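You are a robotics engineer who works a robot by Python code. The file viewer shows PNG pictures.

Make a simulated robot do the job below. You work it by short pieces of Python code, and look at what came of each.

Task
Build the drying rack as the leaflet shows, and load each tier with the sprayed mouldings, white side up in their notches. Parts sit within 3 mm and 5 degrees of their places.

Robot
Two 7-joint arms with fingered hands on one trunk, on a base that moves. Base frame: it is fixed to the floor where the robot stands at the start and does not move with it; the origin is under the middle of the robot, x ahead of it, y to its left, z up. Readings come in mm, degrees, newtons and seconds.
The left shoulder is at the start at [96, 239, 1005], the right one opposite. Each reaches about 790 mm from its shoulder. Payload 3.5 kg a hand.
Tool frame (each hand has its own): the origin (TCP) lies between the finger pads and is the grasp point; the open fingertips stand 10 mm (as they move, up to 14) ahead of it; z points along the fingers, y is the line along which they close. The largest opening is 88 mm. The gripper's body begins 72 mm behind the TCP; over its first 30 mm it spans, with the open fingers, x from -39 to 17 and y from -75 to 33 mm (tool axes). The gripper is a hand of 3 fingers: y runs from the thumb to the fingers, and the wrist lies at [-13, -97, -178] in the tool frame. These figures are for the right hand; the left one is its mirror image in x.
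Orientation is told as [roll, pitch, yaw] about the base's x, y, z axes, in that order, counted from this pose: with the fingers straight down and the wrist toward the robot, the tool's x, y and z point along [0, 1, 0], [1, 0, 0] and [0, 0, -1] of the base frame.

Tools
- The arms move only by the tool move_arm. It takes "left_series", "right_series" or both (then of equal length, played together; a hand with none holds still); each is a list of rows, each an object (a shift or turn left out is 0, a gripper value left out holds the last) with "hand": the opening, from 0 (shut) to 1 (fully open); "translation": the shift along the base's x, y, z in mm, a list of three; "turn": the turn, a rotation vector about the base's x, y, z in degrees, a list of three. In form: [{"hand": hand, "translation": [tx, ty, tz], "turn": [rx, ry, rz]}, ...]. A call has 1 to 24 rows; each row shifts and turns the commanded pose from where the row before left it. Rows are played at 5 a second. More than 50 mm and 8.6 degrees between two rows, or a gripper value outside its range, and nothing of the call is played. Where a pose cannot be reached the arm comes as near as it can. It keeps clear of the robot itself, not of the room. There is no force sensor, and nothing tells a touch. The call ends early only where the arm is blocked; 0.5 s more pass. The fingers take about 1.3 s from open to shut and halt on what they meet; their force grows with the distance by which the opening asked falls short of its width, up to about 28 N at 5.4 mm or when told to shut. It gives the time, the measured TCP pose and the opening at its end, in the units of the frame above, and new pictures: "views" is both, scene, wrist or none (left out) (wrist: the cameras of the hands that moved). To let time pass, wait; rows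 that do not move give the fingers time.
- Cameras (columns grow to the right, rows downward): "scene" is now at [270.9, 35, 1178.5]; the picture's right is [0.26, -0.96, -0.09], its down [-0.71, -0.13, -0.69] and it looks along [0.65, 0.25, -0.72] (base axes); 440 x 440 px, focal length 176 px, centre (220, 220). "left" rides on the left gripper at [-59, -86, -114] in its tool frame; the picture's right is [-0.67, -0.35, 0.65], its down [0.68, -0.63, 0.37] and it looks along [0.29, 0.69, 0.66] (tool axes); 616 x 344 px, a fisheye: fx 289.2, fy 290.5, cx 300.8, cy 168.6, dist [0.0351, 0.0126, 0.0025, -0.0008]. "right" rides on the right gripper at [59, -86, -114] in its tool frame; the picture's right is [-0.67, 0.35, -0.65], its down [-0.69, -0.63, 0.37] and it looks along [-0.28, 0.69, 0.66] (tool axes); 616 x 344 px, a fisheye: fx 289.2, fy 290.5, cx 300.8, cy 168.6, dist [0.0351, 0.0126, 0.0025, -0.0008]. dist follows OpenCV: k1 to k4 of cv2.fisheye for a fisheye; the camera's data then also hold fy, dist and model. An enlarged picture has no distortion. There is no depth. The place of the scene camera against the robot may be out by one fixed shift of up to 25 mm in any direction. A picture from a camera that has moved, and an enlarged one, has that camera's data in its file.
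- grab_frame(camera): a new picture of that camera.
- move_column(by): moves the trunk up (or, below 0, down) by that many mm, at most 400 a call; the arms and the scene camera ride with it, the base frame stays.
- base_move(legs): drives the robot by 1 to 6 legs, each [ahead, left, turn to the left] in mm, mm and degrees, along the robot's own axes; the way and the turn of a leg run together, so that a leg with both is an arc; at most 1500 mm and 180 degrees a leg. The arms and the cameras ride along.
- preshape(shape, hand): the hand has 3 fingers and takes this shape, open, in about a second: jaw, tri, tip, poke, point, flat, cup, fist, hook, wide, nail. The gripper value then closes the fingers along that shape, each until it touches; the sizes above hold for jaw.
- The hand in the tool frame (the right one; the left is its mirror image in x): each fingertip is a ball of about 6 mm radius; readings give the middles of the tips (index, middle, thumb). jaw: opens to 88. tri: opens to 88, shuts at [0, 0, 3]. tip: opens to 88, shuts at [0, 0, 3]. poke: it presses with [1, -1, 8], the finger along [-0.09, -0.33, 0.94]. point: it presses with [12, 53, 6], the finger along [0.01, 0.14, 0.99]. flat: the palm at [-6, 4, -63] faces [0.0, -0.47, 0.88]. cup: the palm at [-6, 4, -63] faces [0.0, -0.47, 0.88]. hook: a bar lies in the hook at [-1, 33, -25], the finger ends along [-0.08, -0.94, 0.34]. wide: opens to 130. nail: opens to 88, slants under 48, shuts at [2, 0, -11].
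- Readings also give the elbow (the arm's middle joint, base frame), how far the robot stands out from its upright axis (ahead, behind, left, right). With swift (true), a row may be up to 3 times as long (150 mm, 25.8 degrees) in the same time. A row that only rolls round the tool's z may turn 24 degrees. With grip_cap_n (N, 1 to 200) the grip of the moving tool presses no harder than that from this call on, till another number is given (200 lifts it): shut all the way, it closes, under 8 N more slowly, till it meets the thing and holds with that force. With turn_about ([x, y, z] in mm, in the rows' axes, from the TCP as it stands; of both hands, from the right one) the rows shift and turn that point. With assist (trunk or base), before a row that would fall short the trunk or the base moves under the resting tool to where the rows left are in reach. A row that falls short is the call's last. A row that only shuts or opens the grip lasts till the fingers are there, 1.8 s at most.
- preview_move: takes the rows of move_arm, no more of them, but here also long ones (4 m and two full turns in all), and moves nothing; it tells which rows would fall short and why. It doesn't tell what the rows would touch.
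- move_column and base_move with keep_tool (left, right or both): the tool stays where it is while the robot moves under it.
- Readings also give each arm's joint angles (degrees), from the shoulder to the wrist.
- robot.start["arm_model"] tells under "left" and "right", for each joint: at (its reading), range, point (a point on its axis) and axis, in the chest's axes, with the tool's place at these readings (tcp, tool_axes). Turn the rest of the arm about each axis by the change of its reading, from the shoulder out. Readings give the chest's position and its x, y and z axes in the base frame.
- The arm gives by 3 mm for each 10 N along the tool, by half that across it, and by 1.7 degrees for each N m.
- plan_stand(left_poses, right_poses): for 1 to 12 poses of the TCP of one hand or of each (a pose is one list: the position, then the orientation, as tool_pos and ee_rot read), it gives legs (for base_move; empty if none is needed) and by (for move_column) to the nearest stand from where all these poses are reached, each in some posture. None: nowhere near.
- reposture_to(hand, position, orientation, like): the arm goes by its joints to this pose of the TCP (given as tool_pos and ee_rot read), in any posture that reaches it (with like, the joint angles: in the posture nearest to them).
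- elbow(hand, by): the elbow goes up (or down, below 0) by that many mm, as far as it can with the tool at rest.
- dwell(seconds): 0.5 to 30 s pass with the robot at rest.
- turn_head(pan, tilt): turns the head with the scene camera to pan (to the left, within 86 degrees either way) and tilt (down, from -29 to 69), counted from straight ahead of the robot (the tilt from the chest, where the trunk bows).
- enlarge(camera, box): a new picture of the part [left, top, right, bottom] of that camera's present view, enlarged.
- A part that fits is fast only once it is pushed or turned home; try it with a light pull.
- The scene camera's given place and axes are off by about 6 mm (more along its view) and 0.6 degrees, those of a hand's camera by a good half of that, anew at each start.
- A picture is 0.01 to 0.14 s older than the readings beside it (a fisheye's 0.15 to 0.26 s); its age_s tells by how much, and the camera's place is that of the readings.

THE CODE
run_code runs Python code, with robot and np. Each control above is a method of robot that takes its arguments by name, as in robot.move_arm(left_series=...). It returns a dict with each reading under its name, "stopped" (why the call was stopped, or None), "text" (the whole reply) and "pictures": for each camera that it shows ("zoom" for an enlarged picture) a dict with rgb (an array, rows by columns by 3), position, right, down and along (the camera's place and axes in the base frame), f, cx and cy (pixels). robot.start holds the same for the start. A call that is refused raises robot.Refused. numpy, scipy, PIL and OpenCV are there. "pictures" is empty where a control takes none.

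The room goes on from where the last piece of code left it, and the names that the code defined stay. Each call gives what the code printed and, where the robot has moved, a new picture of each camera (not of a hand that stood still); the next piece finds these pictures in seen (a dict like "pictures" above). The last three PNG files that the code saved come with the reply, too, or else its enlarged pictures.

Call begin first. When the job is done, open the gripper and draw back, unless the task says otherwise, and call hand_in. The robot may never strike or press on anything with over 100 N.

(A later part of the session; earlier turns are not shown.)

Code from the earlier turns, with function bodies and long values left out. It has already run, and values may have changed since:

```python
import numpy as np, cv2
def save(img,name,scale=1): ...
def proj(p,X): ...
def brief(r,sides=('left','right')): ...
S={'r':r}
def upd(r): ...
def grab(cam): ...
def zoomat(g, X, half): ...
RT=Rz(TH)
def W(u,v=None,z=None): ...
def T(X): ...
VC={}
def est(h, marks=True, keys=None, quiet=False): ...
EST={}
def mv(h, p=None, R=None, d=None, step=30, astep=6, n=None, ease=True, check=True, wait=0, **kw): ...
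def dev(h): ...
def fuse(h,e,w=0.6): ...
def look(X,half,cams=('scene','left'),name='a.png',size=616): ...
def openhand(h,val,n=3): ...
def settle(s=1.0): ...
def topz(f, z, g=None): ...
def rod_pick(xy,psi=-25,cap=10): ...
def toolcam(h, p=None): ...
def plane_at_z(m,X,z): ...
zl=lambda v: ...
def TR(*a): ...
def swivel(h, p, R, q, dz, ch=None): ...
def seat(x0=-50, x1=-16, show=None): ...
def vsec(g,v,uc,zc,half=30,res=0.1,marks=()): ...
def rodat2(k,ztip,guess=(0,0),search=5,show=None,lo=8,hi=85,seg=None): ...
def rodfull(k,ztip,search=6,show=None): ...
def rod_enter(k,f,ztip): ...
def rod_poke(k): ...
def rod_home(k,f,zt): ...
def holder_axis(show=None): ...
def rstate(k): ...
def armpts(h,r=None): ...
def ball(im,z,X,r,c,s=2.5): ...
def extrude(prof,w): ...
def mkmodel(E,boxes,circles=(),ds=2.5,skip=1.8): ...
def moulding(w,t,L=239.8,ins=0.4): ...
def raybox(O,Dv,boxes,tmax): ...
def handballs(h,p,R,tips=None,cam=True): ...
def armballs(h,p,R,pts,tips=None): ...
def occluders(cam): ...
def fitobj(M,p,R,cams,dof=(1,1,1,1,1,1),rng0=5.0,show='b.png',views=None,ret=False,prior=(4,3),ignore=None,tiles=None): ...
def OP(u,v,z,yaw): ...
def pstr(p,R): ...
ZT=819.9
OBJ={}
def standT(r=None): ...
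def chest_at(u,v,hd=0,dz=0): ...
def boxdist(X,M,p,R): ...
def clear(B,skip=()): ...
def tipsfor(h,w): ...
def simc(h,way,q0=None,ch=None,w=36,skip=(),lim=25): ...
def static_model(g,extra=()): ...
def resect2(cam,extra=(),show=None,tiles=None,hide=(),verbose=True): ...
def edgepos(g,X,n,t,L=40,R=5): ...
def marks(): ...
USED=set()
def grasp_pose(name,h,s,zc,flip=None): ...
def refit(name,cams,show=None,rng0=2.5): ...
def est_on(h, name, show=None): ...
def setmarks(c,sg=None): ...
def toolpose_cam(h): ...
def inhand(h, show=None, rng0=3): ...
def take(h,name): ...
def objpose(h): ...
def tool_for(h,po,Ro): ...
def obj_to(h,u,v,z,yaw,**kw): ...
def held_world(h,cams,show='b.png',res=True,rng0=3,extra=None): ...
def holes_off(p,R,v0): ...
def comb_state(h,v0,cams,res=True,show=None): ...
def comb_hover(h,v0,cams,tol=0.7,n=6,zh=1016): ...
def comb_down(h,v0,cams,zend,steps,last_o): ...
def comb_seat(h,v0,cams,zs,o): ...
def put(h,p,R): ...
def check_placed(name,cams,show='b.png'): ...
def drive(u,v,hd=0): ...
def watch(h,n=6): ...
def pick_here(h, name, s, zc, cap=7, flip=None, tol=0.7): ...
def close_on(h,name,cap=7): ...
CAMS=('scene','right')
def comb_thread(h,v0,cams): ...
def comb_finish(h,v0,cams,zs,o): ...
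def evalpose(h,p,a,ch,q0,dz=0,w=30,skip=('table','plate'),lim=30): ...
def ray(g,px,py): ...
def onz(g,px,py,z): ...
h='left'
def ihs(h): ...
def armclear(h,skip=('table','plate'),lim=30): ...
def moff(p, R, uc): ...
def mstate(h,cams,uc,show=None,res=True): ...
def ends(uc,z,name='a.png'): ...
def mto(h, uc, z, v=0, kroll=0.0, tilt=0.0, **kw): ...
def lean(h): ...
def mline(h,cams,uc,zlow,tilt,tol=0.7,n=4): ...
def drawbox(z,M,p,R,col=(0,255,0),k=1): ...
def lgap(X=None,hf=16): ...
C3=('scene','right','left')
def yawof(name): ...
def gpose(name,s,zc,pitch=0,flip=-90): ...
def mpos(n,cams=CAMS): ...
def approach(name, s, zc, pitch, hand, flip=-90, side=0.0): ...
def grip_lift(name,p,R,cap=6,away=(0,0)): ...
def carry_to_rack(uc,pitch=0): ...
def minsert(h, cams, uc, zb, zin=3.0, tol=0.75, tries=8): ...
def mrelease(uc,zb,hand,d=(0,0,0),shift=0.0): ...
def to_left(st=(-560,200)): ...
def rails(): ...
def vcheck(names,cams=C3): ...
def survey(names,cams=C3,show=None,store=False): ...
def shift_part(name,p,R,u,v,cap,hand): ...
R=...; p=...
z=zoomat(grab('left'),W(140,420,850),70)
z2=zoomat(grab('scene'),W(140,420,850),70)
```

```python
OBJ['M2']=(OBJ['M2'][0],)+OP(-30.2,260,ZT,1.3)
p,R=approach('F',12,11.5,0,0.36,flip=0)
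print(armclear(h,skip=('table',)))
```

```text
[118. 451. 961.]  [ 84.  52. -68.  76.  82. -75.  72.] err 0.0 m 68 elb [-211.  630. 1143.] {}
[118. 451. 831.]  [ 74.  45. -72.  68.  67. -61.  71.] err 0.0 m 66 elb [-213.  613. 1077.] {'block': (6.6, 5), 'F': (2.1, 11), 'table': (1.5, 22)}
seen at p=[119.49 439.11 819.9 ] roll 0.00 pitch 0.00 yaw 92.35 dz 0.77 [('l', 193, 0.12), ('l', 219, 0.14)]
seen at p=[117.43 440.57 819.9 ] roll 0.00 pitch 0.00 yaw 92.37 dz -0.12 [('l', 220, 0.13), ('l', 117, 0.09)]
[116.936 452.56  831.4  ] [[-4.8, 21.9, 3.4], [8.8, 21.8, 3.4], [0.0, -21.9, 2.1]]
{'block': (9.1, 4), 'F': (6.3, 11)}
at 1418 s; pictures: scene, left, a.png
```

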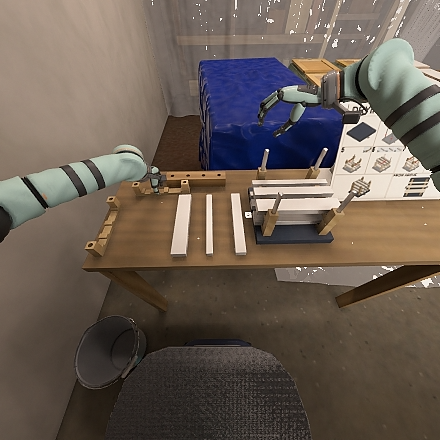

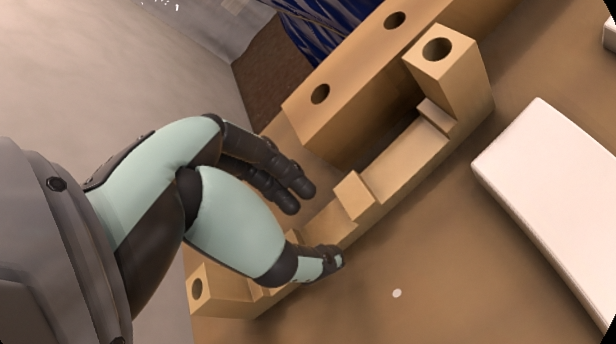

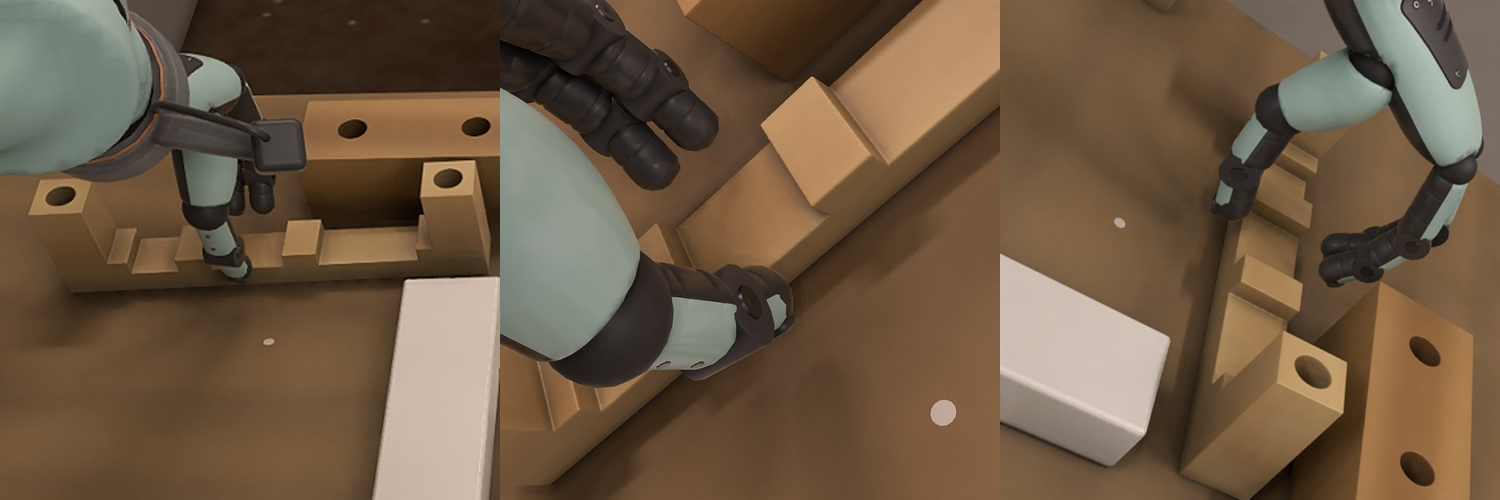

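```python
mv(h,p,R,step=4,wait=0.6); print(dev(h)); close_on(h,'F',6)
mv(h,d=[-1,22,0.3],step=3,wait=0.6); print(ihs(h))
po,Ro=objpose(h); y=np.degrees(np.arctan2(*(RT.T@Ro[:,0])[[1,0]])); q=T(po)
upd(robot.move_arm(left_series=[{'hand':0.37}])); settle(0.6); put(h,*OP(q[0],q[1],ZT,y)); USED.discard('F')
mv(h,d=[0,0,22],step=6,wait=0.5); fuse(h,est(h,marks=False,quiet=True),0.4)
p,R=pick_here(h,'F',-3,11.5); mv(h,p+[0,0,22],R,step=6,wait=0.6); p,R=pick_here(h,'F',-3,11.5); print(p)
look(p,50,cams=('scene','left','right'),size=500)
```

```text
(array([ 1. , -0.2,  0.9]), array([ 0.3 ,  0.11, -0.26]))
closed 19.5 [[-5.1, 15.4, 2.8], [9.2, 16.4, 4.4], [-0.8, -16.5, 1.3]]
((array([-0.67,  0.05,  0.1 ]), array([-0.13, -0.16, -0.57])), [('l', 224, 0.12), ('l', 100, 0.09)])
t=1425.0 p [-12.33  -0.1   11.74] rpy(world) [ 0.55 -0.03 92.76] [('l', 224, 0.12), ('l', 74, 0.09)] tips [[-5.1, 15.4, 2.8], [9.2, 16.4, 4.4], [-0.8, -16.5, 1.3]]
seen at p=[116.37 461.73 819.9 ] roll 0.00 pitch 0.00 yaw 92.94 dz -0.22 [('l', 224, 0.12), ('l', 88, 0.06)]
seen at p=[116.47 461.32 819.9 ] roll 0.00 pitch 0.00 yaw 93.42 dz -0.09 [('l', 194, 0.09), ('l', 119, 0.11)]
[116.652 458.324 831.4  ]
at 1430 s; pictures: scene, left, a.png
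```

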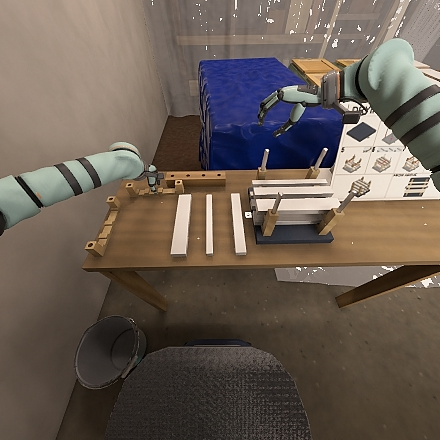

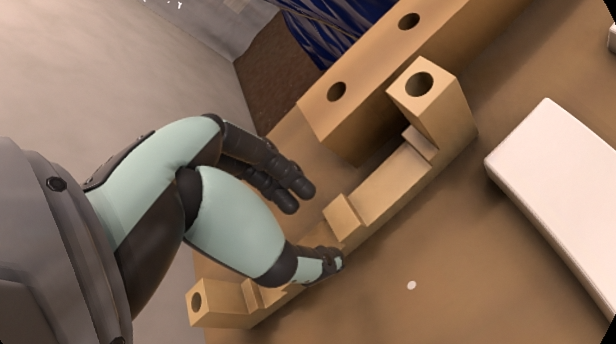

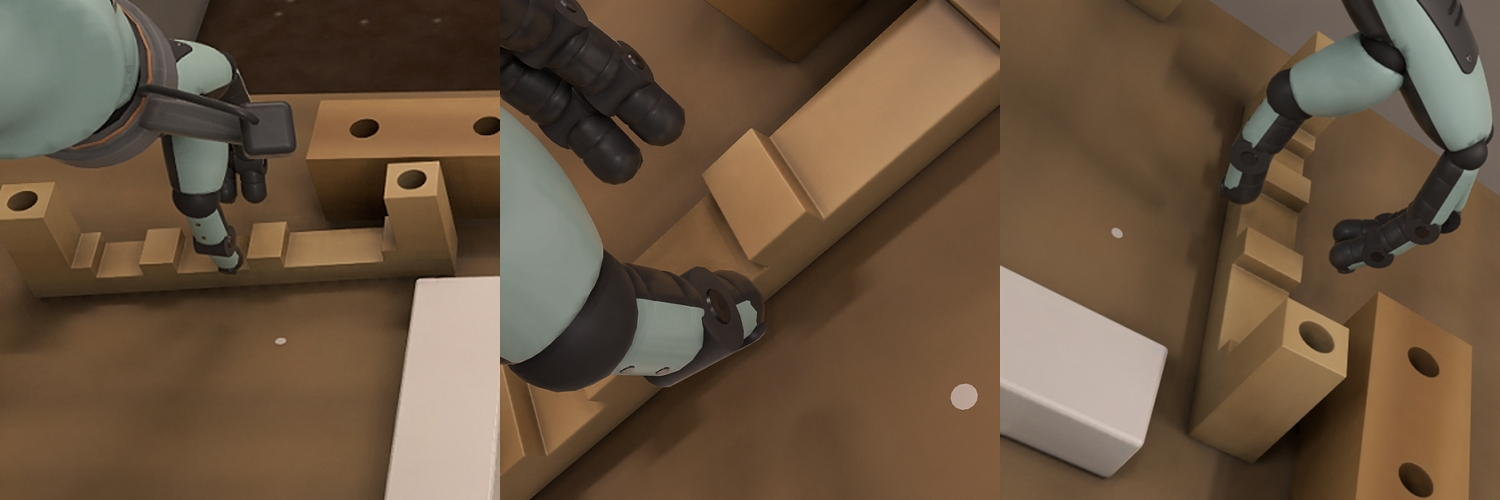

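```python
grip_lift('F',p,R,6,(-4,0))
mv(h,(20,400,1075),step=15,wait=0.6); print(ihs(h))
drive(-553,-100); upd(robot.turn_head(pan=15,tilt=35)); print(ihs(h))
v0=84.9
mv('right',(10,-260,1090),(70,-30),step=15)
mv(h,(-10,50,1075),(-45,),step=15,astep=4); obj_to(h,0,v0,1045,0,step=12,astep=4,wait=0.5); print(ihs(h))
obj_to(h,0,v0,1026,0,step=6,astep=1.5,wait=0.6); print(ihs(h))
o,e=comb_state(h,v0,CAMS,res='v',show='b.png'); brief(S['r'],(h,))
```

```text
(array([1.4, 0. , 0.2]), array([ 0.29,  0.22, -0.41]))
closed 18.6 [[-5.4, 14.8, 3.9], [9.3, 16.1, 2.8], [-0.5, -16.7, 2.4]]
((array([ 0.78, -0.35,  0.34]), array([-0.22, -0.22,  0.46])), [('l', 175, 0.1), ('l', 93, 0.09)])
t=1436.2 p [ 3.78 -0.29 11.99] rpy(world) [ 0.14  0.36 92.28] [('l', 161, 0.07), ('l', 93, 0.07)] tips [[-5.4, 14.8, 3.9], [9.3, 16.1, 2.8], [-0.5, -16.7, 2.4]]
t=1438.9 p [ 3.46 -0.34 12.05] rpy(world) [-0.27  0.2  93.55] [('l', 180, 0.07), ('l', 91, 0.08)] tips [[-5.4, 14.8, 3.9], [9.3, 16.1, 2.8], [-0.5, -16.7, 2.4]]
t=1443.0 p [ 3.54 -0.47 11.76] rpy(world) [ 0.39  0.38 93.04] [('l', 176, 0.11), ('l', 79, 0.11)] tips [[-5.4, 14.8, 3.9], [9.3, 16.1, 2.8], [-0.5, -16.7, 2.4]]
stand [-549.8 -103.2    0. ]
t=1447.6 p [ 3.52 -0.44 11.81] rpy(world) [ 0.38  0.29 93.94] [('l', 169, 0.11), ('l', 83, 0.09)] tips [[-5.4, 14.8, 3.9], [9.3, 16.1, 2.8], [-0.5, -16.7, 2.4]]
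t=1456.2 p [ 3.53 -0.54 12.2 ] rpy(world) [-0.15  0.26  0.07] [('l', 166, 0.09), ('l', 118, 0.05)] tips [[-4.7, 15.0, 3.4], [8.3, 15.2, 2.8], [-0.3, -16.9, 3.4]]
t=1458.1 p [ 3.86 -0.55 12.22] rpy(world) [-0.    0.04 -1.11] [('l', 155, 0.07), ('l', 122, 0.07)] tips [[-4.9, 13.7, 3.9], [8.5, 16.2, 2.8], [0.5, -18.3, 2.7]]
resect2 scene [ 0.33 -0.01  0.34 -0.05 -0.02  0.02] [('s', 171, 0.17), ('s', 150, 0.17), ('s', 282, 0.15), ('s', 209, 0.12), ('s', 363, 0.11)]
resect2 right [-0.29  1.22  0.81  0.01 -0.02  0.04] [('r', 188, 0.17), ('r', 270, 0.15), ('r', 298, 0.12), ('r', 450, 0.15), ('r', 363, 0.15)]
t=1458 front [  -1.62    1.42 1026.98] back [  -1.66   -2.14 1026.35] rpy [-0.    0.21 -1.16] [0.13, 0.12, 0.14, 0.16]
t=1458.1 stopped=None base=[145.7, -24.7, 8.0] chest=[162.3, -22.4, 1143.7]
 left pos=[659.6, 235.0, 1038.2] rot=[0.6, -0.5, -81.7] w=17.9 q=[76.6, 58.8, -44.4, 81.1, 142.6, -100.3, -20.2] elbow=[396.4, 435.9, 1136.4]
at 1458 s; pictures: scene, right, left, b.png
```

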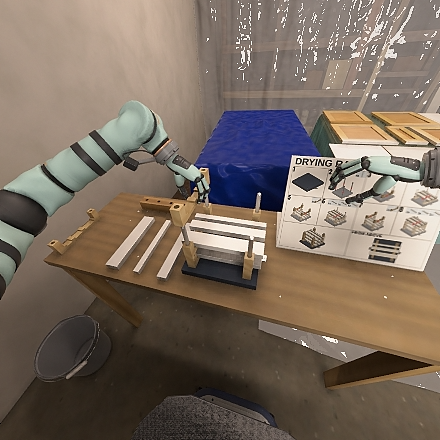

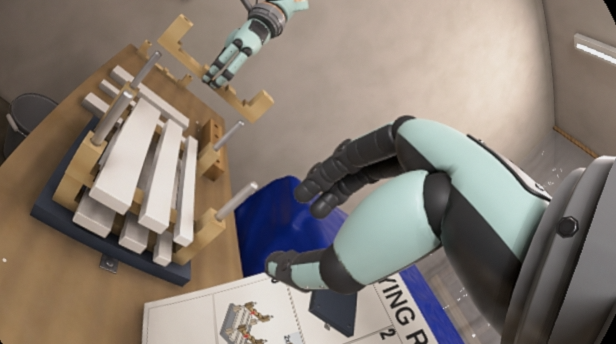

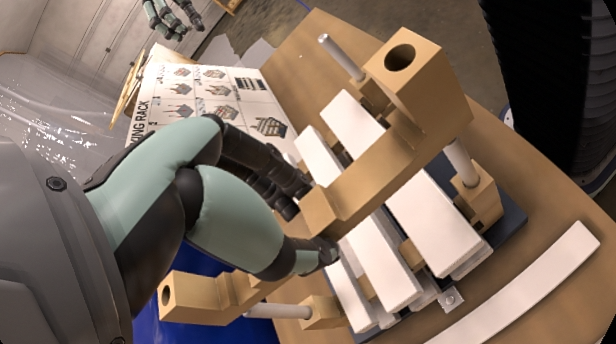

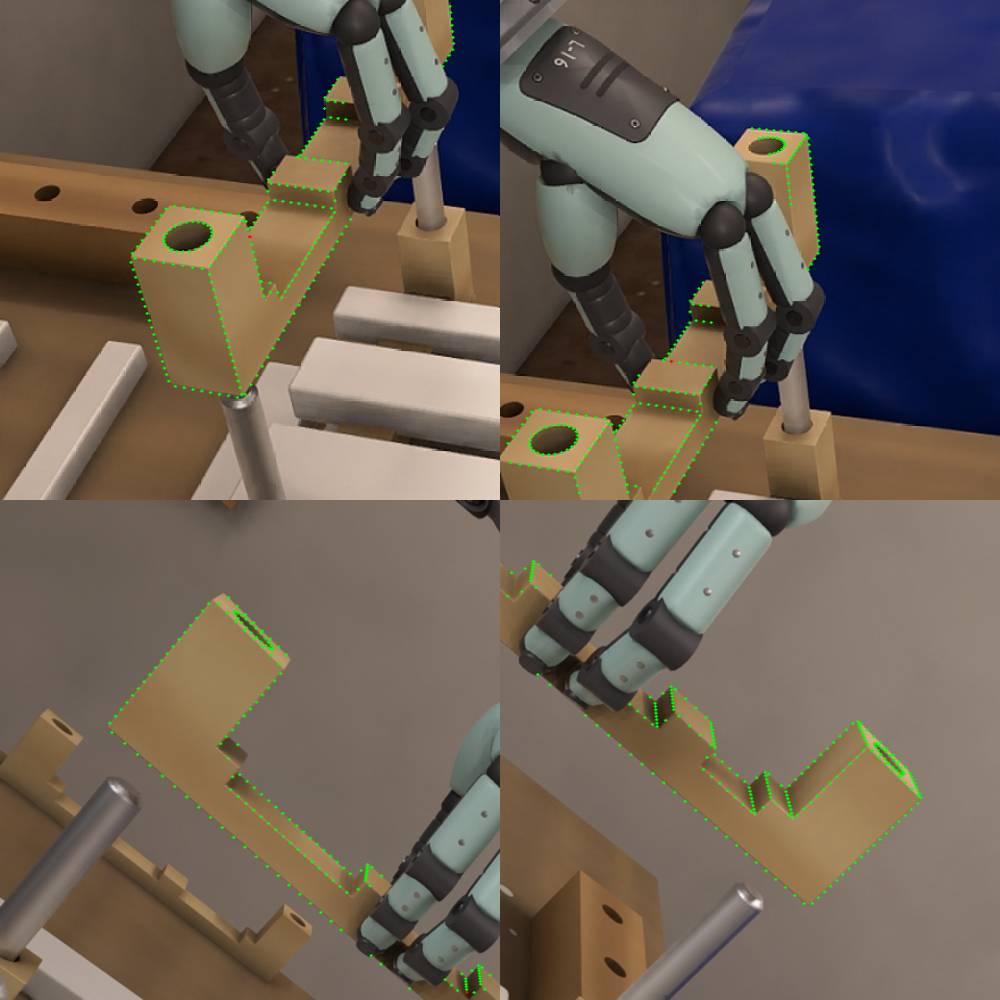

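```python
o=comb_thread(h,v0,CAMS); print(armclear(h))
name=comb_finish(h,v0,CAMS,943.9,o); settle(0.6)
p,R=check_placed(name,CAMS,show=None); OBJ[name]=(OBJ[name][0],p,R)
look((0,0,930),130,cams=CAMS,size=616)
```

```text
t=1460 front [   0.16   -0.99 1018.59] back [   0.14    1.55 1018.98] rpy [-0.19 -0.13  0.83] [0.13, 0.11, 0.14, 0.17]
t=1460 front [  -0.51   -0.97 1015.91] back [  -0.51   -0.04 1016.29] rpy [-0.15 -0.12  0.3 ] [0.13, 0.11, 0.16, 0.16]
t=1462 front [   0.5     0.83 1016.58] back [   0.5     0.24 1016.36] rpy [ 0.3   0.07 -0.19] [0.13, 0.11, 0.15, 0.16]
t=1463 front [   0.37    0.35 1015.05] back [   0.37   -0.25 1014.94] rpy [-0.17  0.03 -0.19] [0.14, 0.09, 0.15, 0.16]
t=1464 front [   0.52    0.32 1011.16] back [   0.51   -0.57 1011.05] rpy [-0.27  0.04 -0.29] [0.13, 0.11, 0.17, 0.16]
t=1466 front [   0.06    0.45 1008.29] back [   0.05   -0.86 1007.07] rpy [-0.4   0.4  -0.43] [0.14, 0.11, 0.16, 0.17]
{}
t=1467 front [ -0.31  -0.21 998.3 ] back [  -0.34   -0.8  1001.51] rpy [-0.54 -1.05 -0.19] [0.17, 0.11, 0.22, 0.17]
t=1469 front [ -0.33   0.43 986.26] back [ -0.37  -0.47 982.44] rpy [-0.24  1.24 -0.29] [0.14, 0.13, 0.16, 0.18]
t=1471 front [ -0.32   0.6  958.62] back [ -0.32   0.43 959.18] rpy [ 0.12 -0.18 -0.05] [0.14, 0.1, 0.12, 0.18]
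t=1473 front [  0.55   0.18 947.14] back [  0.55  -0.57 947.88] rpy [ 0.39 -0.24 -0.25] [0.13, 0.12, 0.12, 0.26]
t=1474 front [  0.57   0.74 946.57] back [  0.57   0.17 947.04] rpy [ 0.48 -0.15 -0.19] [0.14, 0.13, 0.12, 0.21]
t=1475 front [ -0.72  -0.49 943.89] back [ -0.72  -0.57 943.79] rpy [ 0.15  0.03 -0.03] [0.16, 0.12, 0.17, 0.19]
F p=[ -0.56  84.54 943.81] roll 0.28 pitch -0.04 yaw -0.07 [('s', 325, 0.16), ('s', 314, 0.18), ('r', 227, 0.11), ('r', 248, 0.14)]
at 1480 s; pictures: scene, left, a.png
```

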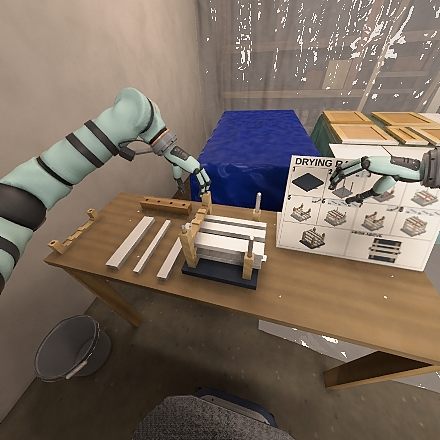

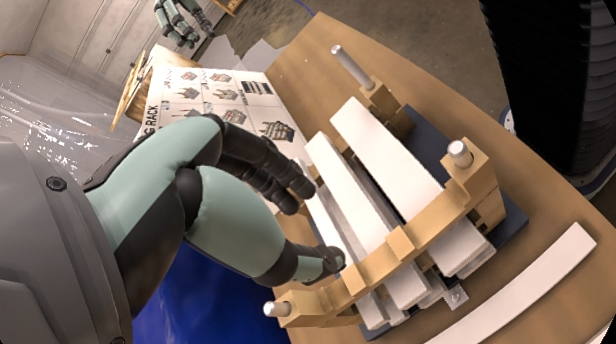

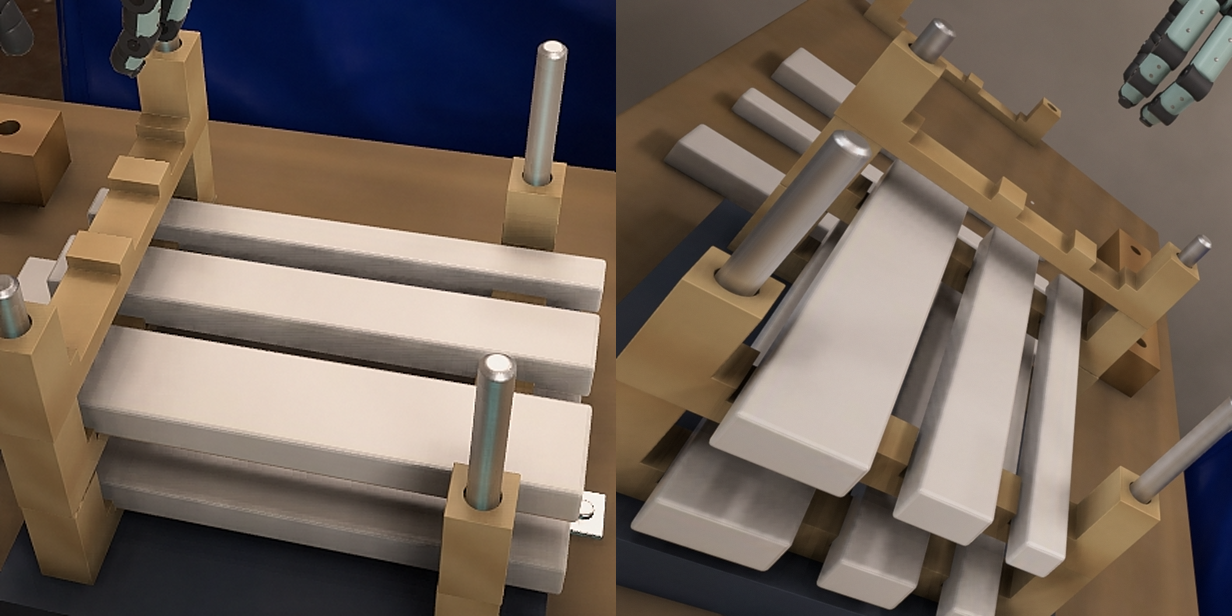

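```python
OBJ['F']=(OBJ['F'][0],)+OP(-0.55,84.55,943.85,-0.05)
mv(h,d=[0,0,15],step=15)
drive(-560,280); upd(robot.turn_head(pan=15,tilt=45)); brief(S['r'],(h,))
p,R=approach('E',0.5,11.5,0,0.37)
print(armclear(h,skip=('table',),lim=300))
```

```text
stand [-561.8  275.6    0.2]
t=1484.9 stopped=None base=[81.1, 348.7, 8.2] chest=[99.2, 349.7, 1142.9]
 left pos=[594.7, 612.2, 1072.6] rot=[0.9, -0.3, -81.5] w=31.4 q=[81.0, 59.2, -44.4, 79.1, 146.4, -104.5, -17.2] elbow=[335.5, 808.8, 1150.7]
[-46. 591. 961.]  [  59.   69.  -38.   79.  146. -102.  -37.] err 0.0 m 18 elb [-314.  752. 1106.] {}
[-46. 591. 831.]  [ 48.  60. -38.  72. 134. -92. -52.] err 0.0 m 30 elb [-318.  735. 1039.] {'E': (2.5, 22), 'table': (1.5, 0)}
seen at p=[-44.45 589.45 819.9 ] roll 0.00 pitch 0.00 yaw -178.51 dz 0.15 [('l', 219, 0.11), ('l', 175, 0.09)]
seen at p=[-44.14 590.65 819.9 ] roll 0.00 pitch 0.00 yaw -178.48 dz 0.16 [('l', 146, 0.07), ('l', 195, 0.09)]
[-44.637 590.639 831.4  ] [[-4.8, 22.2, 2.9], [9.0, 22.3, 3.0], [0.3, -22.9, 3.3]]
{'block': (210.0, 16), 'wall': (167.4, 43), 'E': (4.2, 11), 'M2': (281.3, 5), 'M1': (179.5, 5)}
at 1492 s; pictures: scene, right, left, a.png
```

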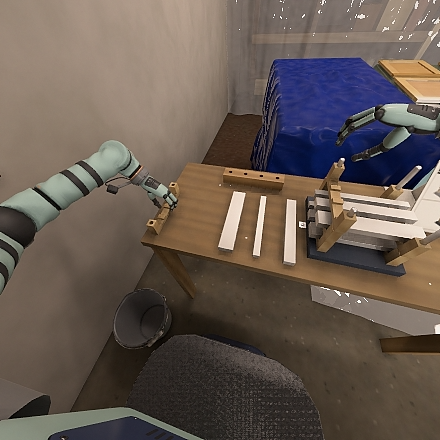

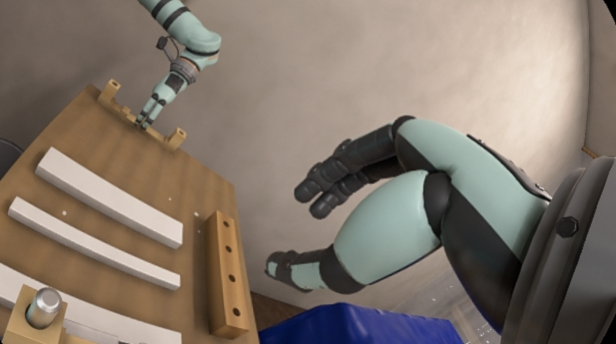

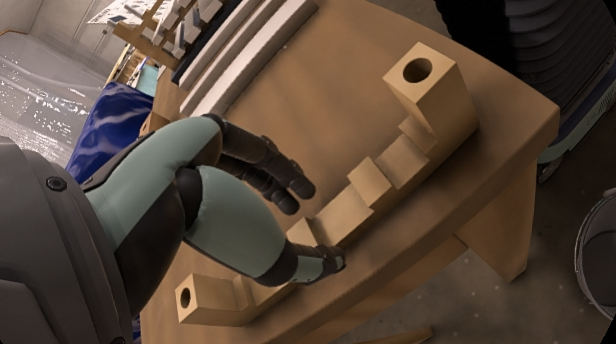

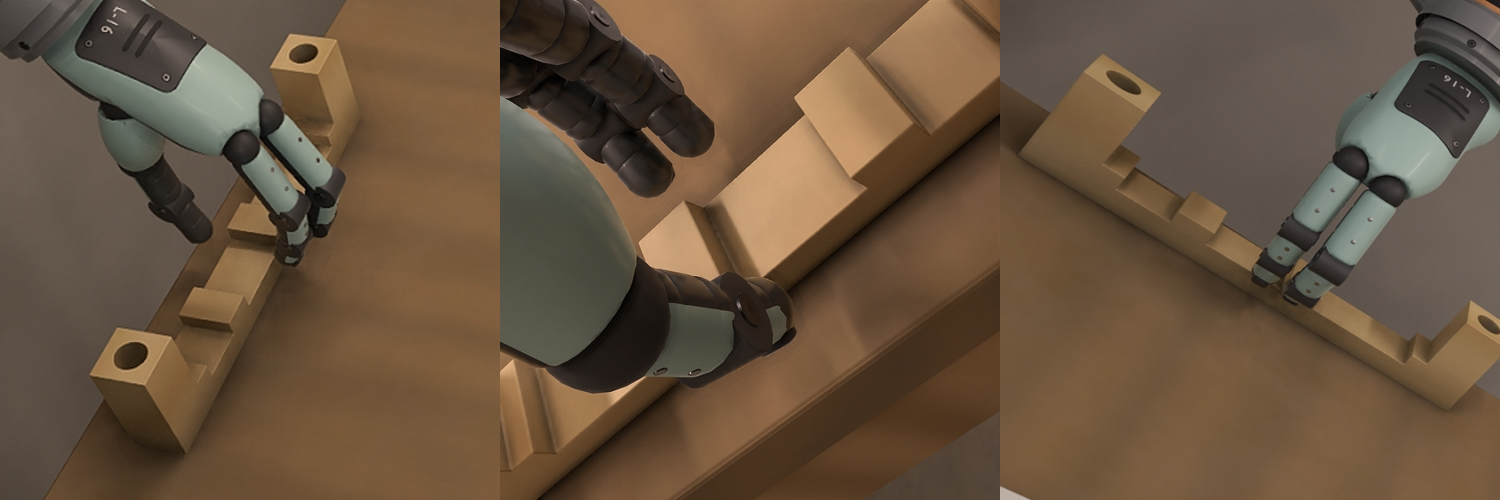

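```python
grip_lift('E',p,R,6,(0,-40))
mv(h,(-40,480,980),step=15)
simc(h,[((-40,440,1075),(-60,)),((-60,420,1075),(0,))],lim=200,skip=('table','plate','M1','M2','M7','block'))
mv(h,(-40,440,1075),(-60,),step=15,astep=4); mv(h,(-60,420,1075),(0,),step=15,astep=4,wait=0.6); print(ihs(h))
drive(-610,-440); upd(robot.turn_head(pan=10,tilt=45)); print(ihs(h))
p,R=tool_for(h,*OP(-110,-260,ZT,-90)); print(p)
simc(h,[(p+[0,0,200],(R,)),(p+[0,0,100],(R,)),(p,(R,))],w=22,lim=60)
```

```text
(array([-0.7, -0.5,  2. ]), array([-0.11,  0.2 , -0.01]))
closed 22.2 [[-5.2, 15.5, 2.7], [8.9, 16.7, 3.5], [-0.8, -15.5, 2.3]]
((array([0.21, 0.88, 0.39]), array([ 0.04,  0.37, -0.26])), [('l', 123, 0.09), ('l', 175, 0.05)])
t=1498.0 p [ 0.86  0.76 12.1 ] rpy(world) [  -0.55    0.85 -178.5 ] [('l', 75, 0.07), ('l', 177, 0.05)] tips [[-5.2, 15.5, 2.7], [8.9, 16.7, 3.5], [-0.8, -15.5, 2.3]]
t=1501.0 p [ 1.09  0.79 12.42] rpy(world) [   0.64    1.81 -177.15] [('l', 87, 0.09), ('l', 182, 0.05)] tips [[-5.2, 15.5, 2.7], [9.2, 15.5, 2.3], [0.0, -16.6, 3.6]]
[ -40.  440. 1075.] (-60,) [ 78.  66. -45. 100. 124. -85.  15.] err 0.0 m 39 elb [-272.  721. 1161.] {'wall': (184.2, 43)}
[ -60.  420. 1075.] (0,) [  97.   67.  -66.  118.  102. -101.  106.] err 0.0 m 25 elb [-262.  698. 1224.] {'wall': (180.9, 43)}
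t=1510.3 p [ 1.38  0.64 12.6 ] rpy(world) [  0.28   2.02 -89.94] [('l', 131, 0.09), ('l', 180, 0.09)] tips [[-5.2, 15.5, 2.7], [9.2, 15.5, 2.3], [0.4, -16.7, 2.2]]
stand [-614.7 -446.    -0.3]
t=1516.4 p [ 0.99  0.85 13.02] rpy(world) [  0.65   0.46 -89.86] [('l', 101, 0.16), ('l', 178, 0.12)] tips [[-5.2, 15.5, 2.7], [10.2, 17.5, 3.5], [0.3, -15.8, 3.6]]
[-110.713 -260.884  832.937]
[-111. -261. 1033.]  [ 87.  74. -64. 122.  94. -93.  99.] err 0.0 m 22 elb [-338.    9. 1199.] {}
[-111. -261.  933.]  [ 75.  69. -68. 122.  75. -86. 101.] err 0.0 m 22 elb [-333.   10. 1144.] {}
[-111. -261.  833.]  [ 64.  63. -73. 116.  57. -78. 102.] err 0.0 m 28 elb [-334.    1. 1085.] {'table': (2.8, 11)}
at 1516 s; pictures: scene, right, left, 8682_zoom.png, 8690_zoom.png, 8691_zoom.png
```

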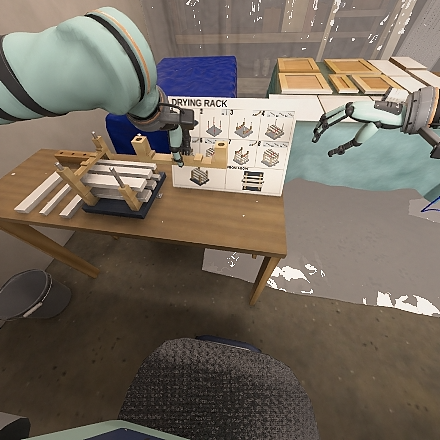

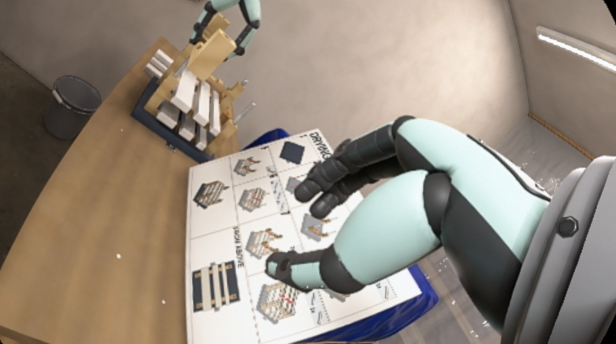

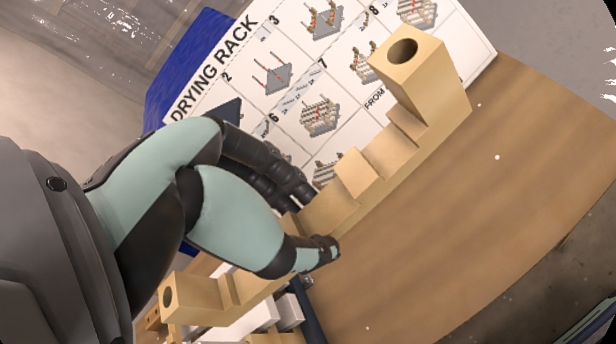

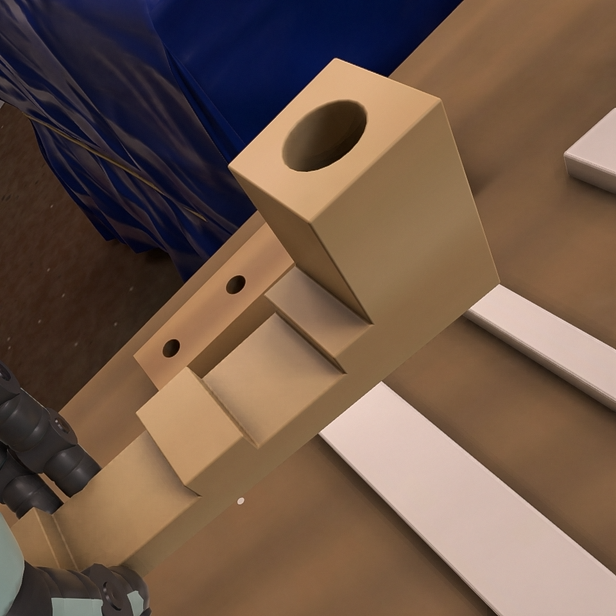

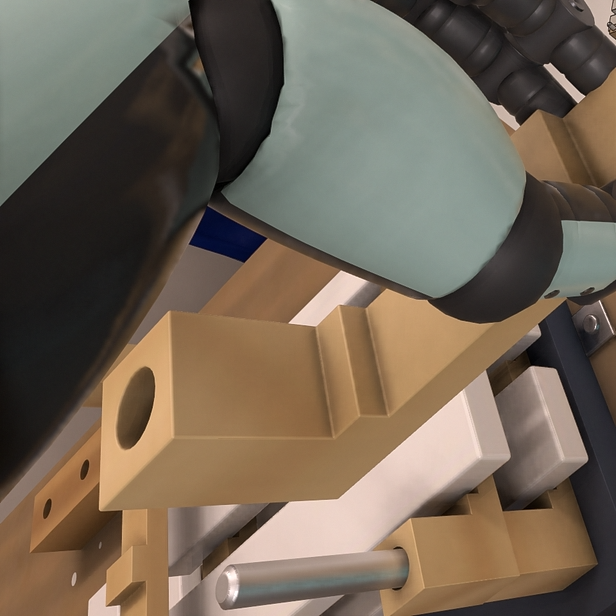

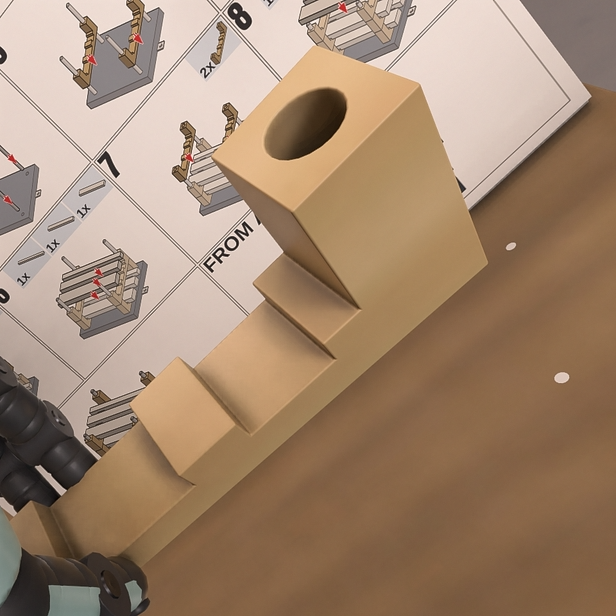

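```python
obj_to(h,-90,-275,ZT+20,-90,step=15,astep=2,wait=0.6); print(ihs(h)); fuse(h,est(h,marks=False),0.6); print(pstr(*objpose(h)))
obj_to(h,-90,-275,ZT+4,-90,step=5,astep=1.5,wait=0.5); print(ihs(h)); fuse(h,est(h,marks=False),0.4); print(pstr(*objpose(h)))
obj_to(h,-90,-275,ZT-0.7,-90,step=2,astep=1,wait=0.5); print(ihs(h),dev(h))
openhand(h,0.37,3); settle(0.5); put(h,*OP(-90,-275,ZT,-90)); USED.discard('E')
mv(h,d=[0,0,25],step=6); mv(h,d=[0,0,90],step=20,wait=0.6); fuse(h,est(h,marks=False),0.6); pick_here(h,'E',0,11.5)
mv(h,(-100,-275,1085),(0,),step=25,wait=0.5)
p,R=refit('E',('scene','left'),rng0=3,show='b.png'); print(pstr(p,R),S['fit'][0]); brief(S['r'],('left','right'))
```

```text
t=1521.0 p [ 1.06  0.75 12.82] rpy(world) [ -0.62  -0.05 -90.23] [('l', 108, 0.11), ('l', 173, 0.09)] tips [[-5.2, 15.5, 2.7], [10.2, 17.5, 3.5], [0.3, -15.8, 3.6]]
est left cam [ -90.77 -276.76  851.74] read [ -90.06 -276.88  852.24] drot [-0.    0.08  0.07]
p=[ -89.88 -275.49  839.54] roll -0.43 pitch -0.03 yaw -90.16
t=1522.8 p [ 1.58  0.37 12.51] rpy(world) [  0.31   1.79 -91.99] [('l', 97, 0.12), ('l', 176, 0.09)] tips [[-5.2, 15.5, 2.7], [8.7, 16.2, 2.9], [0.7, -17.1, 2.2]]
est left cam [ -91.11 -276.16  837.41] read [ -90.72 -275.78  837.84] drot [-0.11  0.11 -0.08]
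p=[ -90.46 -274.48  824.56] roll 0.22 pitch 1.75 yaw -92.03
t=1524.5 p [ 1.24  0.82 12.23] rpy(world) [  0.04   0.1  -89.3 ] [('l', 76, 0.14), ('l', 176, 0.12)] tips [[-5.2, 15.5, 2.7], [8.7, 16.2, 2.9], [-0.1, -15.9, 1.4]] (array([0.1, 0.5, 0.7]), array([ 0.05, -0.09, -0.04]))
est left cam [ -90.75 -277.76  947.3 ] read [ -90.88 -276.97  947.34] drot [0.03 0.1  0.07]
seen at p=[ -89.34 -275.21  819.9 ] roll 0.00 pitch 0.00 yaw -89.29 dz 1.11 [('l', 185, 0.12), ('l', 174, 0.11)]
p=[ -89.94 -275.06  819.9 ] roll 0.00 pitch 0.00 yaw -89.26 [('s', 283, 0.24), ('s', 284, 0.22), ('l', 200, 0.13), ('l', 138, 0.09)]
t=1532.6 stopped=None base=[129.0, -373.2, 7.7] chest=[147.4, -371.7, 1142.6]
 left pos=[614.5, -131.4, 1084.5] rot=[-0.1, -0.1, 8.0] w=33.5 q=[95.4, 71.5, -63.6, 117.4, 102.6, -99.4, 100.2] elbow=[350.5, 103.6, 1223.8]
 right pos=[707.5, -455.8, 1092.0] rot=[0.1, -30.0, 77.3] w=30.4 q=[64.1, 64.5, -33.6, 92.1, 137.9, -62.7, -23.8] elbow=[462.8, -791.5, 1105.0]
at 1533 s; pictures: scene, left, b.png
```

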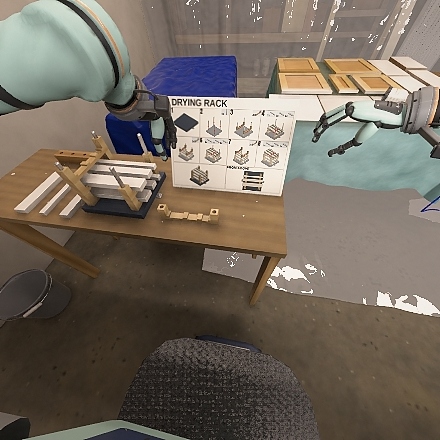

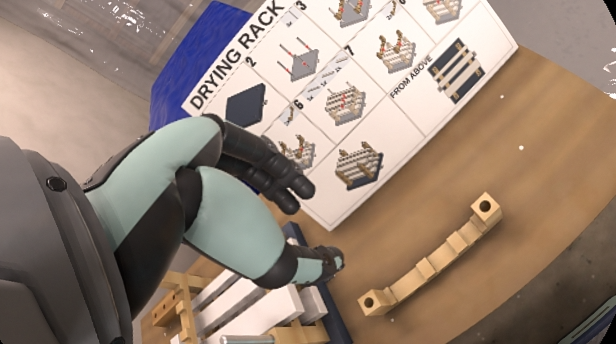

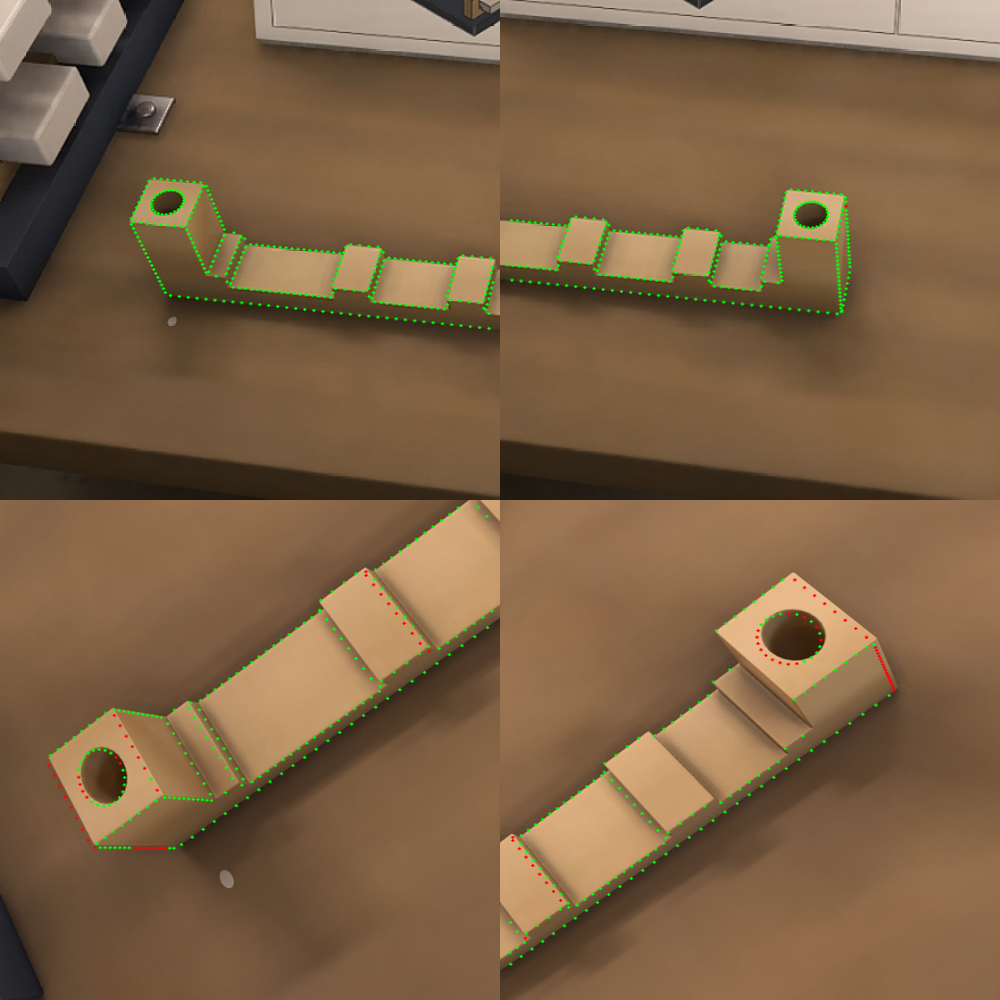

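```python
OBJ['E']=(OBJ['E'][0],p,R)
drive(-560,60); upd(robot.turn_head(pan=-25,tilt=38))
OBSL=((10,260,1090),(-70,-30))
simc('left',[OBSL],lim=80); mv('left',*OBSL,step=20,astep=6,wait=0.5)
h='right'; CAMS=('scene','left'); v0=-84.9
p,R=grasp_pose('E',h,-3,11.5); print(p)
simc(h,[((0,-220,1090),(45,-15)),((-60,-275,1075),(0,)),(p+[0,0,130],(R,)),(p,(R,)),(p+[0,0,240],(R,)),((-30,-200,1075),(45,)),((0,v0,1057),(90,)),((0,v0,955),(90,))],w=31,lim=40)
brief(S['r'],('left','right'))
```

```text
stand [-557.7   67.5    0.3]
[  10.  260. 1090.] (-70, -30) [ 62.  64. -30.  86. 143. -69. -28.] err 0.0 m 21 elb [-289.  530. 1105.] {}
[ -89.98  -272.062  831.4  ]
[  -0. -220. 1090.] (45, -15) [ 65.  84. -39.  96. 127. -62.  -3.] err 0.0 m 36 elb [-347. -437. 1170.] {}
[ -60. -275. 1075.] (0,) [ 74.  97. -51. 115. 104. -79.  66.] err 0.0 m 28 elb [-393. -448. 1219.] {}
[ -90. -272.  961.]  [ 60.  99. -57. 125.  81. -61.  73.] err 0.0 m 18 elb [-410. -457. 1201.] {}
[ -90. -272.  831.]  [ 46.  87. -62. 119.  53. -53.  81.] err 0.0 m 25 elb [-386. -455. 1130.] {'E': (2.5, 0), 'table': (1.5, 0)}
[ -90. -272. 1071.]  [ 73. 103. -51. 122. 105. -76.  67.] err 0.0 m 21 elb [-421. -452. 1231.] {'table': (25.5, 0), 'E': (10.3, 0)}
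[ -30. -200. 1075.] (45,) [ 75.  82. -48. 100. 125. -78.  14.] err 0.0 m 38 elb [-327. -424. 1185.] {}
[   0.  -85. 1057.] (90,) [  84.   54.  -49.   74.  144. -101.  -19.] err 0.0 m 20 elb [-224. -323. 1153.] {}
[  0. -85. 955.] (90,) [ 72.  51. -49.  76. 133. -92. -28.] err 0.0 m 30 elb [-232. -328. 1096.] {'M4': (22.2, 11), 'M3': (26.4, 0), 'C': (34.2, 0)}
t=1541.7 stopped=None base=[114.1, 143.2, 8.2] chest=[129.9, 147.5, 1143.0]
 left pos=[649.9, 415.0, 1088.0] rot=[-0.2, -30.1, -61.8] w=33.5 q=[61.3, 63.8, -28.4, 86.6, 141.7, -70.4, -26.6] elbow=[314.8, 639.0, 1098.9]
 right pos=[689.5, 68.2, 1091.0] rot=[0.2, -30.0, 77.9] w=30.4 q=[64.1, 64.5, -33.6, 92.1, 137.9, -62.7, -23.8] elbow=[447.9, -270.1, 1107.6]
at 1542 s; pictures: scene, right, left
```

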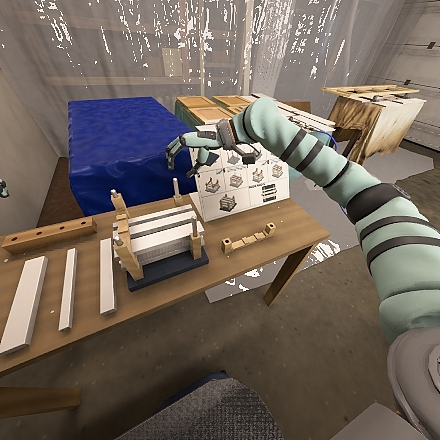

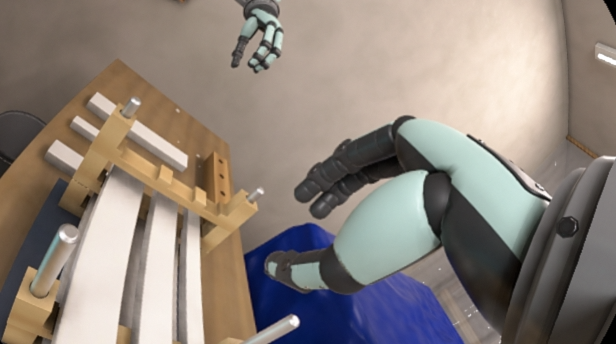

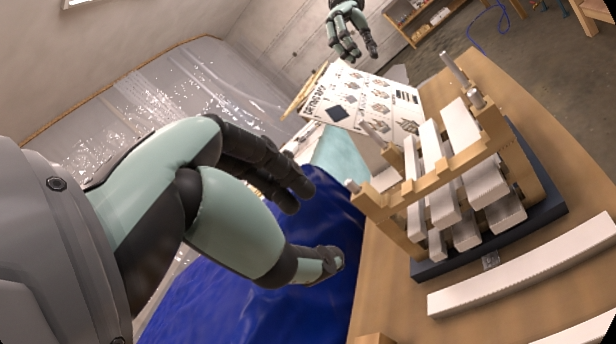

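```python
mv(h,(0,-220,1090),(45,-15),step=25); mv(h,(-60,-275,1075),(0,),step=25,wait=0.5); brief(S['r'],(h,))
p,R=approach('E',-3,11.5,0,0.37,flip=0); brief(S['r'],(h,))
```

```text
t=1546.1 stopped=None base=[114.1, 143.2, 8.3] chest=[129.3, 147.1, 1143.0]
 right pos=[654.2, -127.3, 1076.6] rot=[0.0, -0.1, 7.8] w=30.4 q=[72.8, 97.0, -48.9, 115.6, 104.7, -80.2, 66.7] elbow=[344.2, -346.9, 1218.5]
[ -90. -272.  961.]  [ 58.  98. -55. 125.  81. -62.  73.] err 0.0 m 18 elb [-410. -457. 1198.] {}
[ -90. -272.  831.]  [ 44.  86. -60. 118.  54. -53.  81.] err 0.0 m 25 elb [-388. -455. 1125.] {'E': (2.5, 0), 'table': (1.5, 0)}
seen at p=[ -89.45 -273.65  819.9 ] roll 0.00 pitch 0.00 yaw -89.20 dz 0.68 [('r', 185, 0.1), ('r', 224, 0.1)]
seen at p=[ -89.79 -274.54  819.9 ] roll 0.00 pitch 0.00 yaw -89.25 dz 0.58 [('r', 179, 0.09), ('r', 120, 0.09)]
[ -89.833 -271.545  831.4  ] [[5.2, 22.0, 3.5], [-8.8, 23.6, 4.5], [0.5, -23.1, 3.3]]
t=1553.7 stopped=None base=[114.1, 143.2, 8.3] chest=[126.3, 145.4, 1150.1]
 right pos=[624.6, -127.0, 844.7] rot=[-0.1, 0.1, 8.9] w=30.4 q=[44.4, 86.4, -59.4, 118.8, 55.3, -54.0, 79.9] elbow=[352.3, -350.0, 1137.1]
at 1554 s; pictures: scene, right, a.png
```

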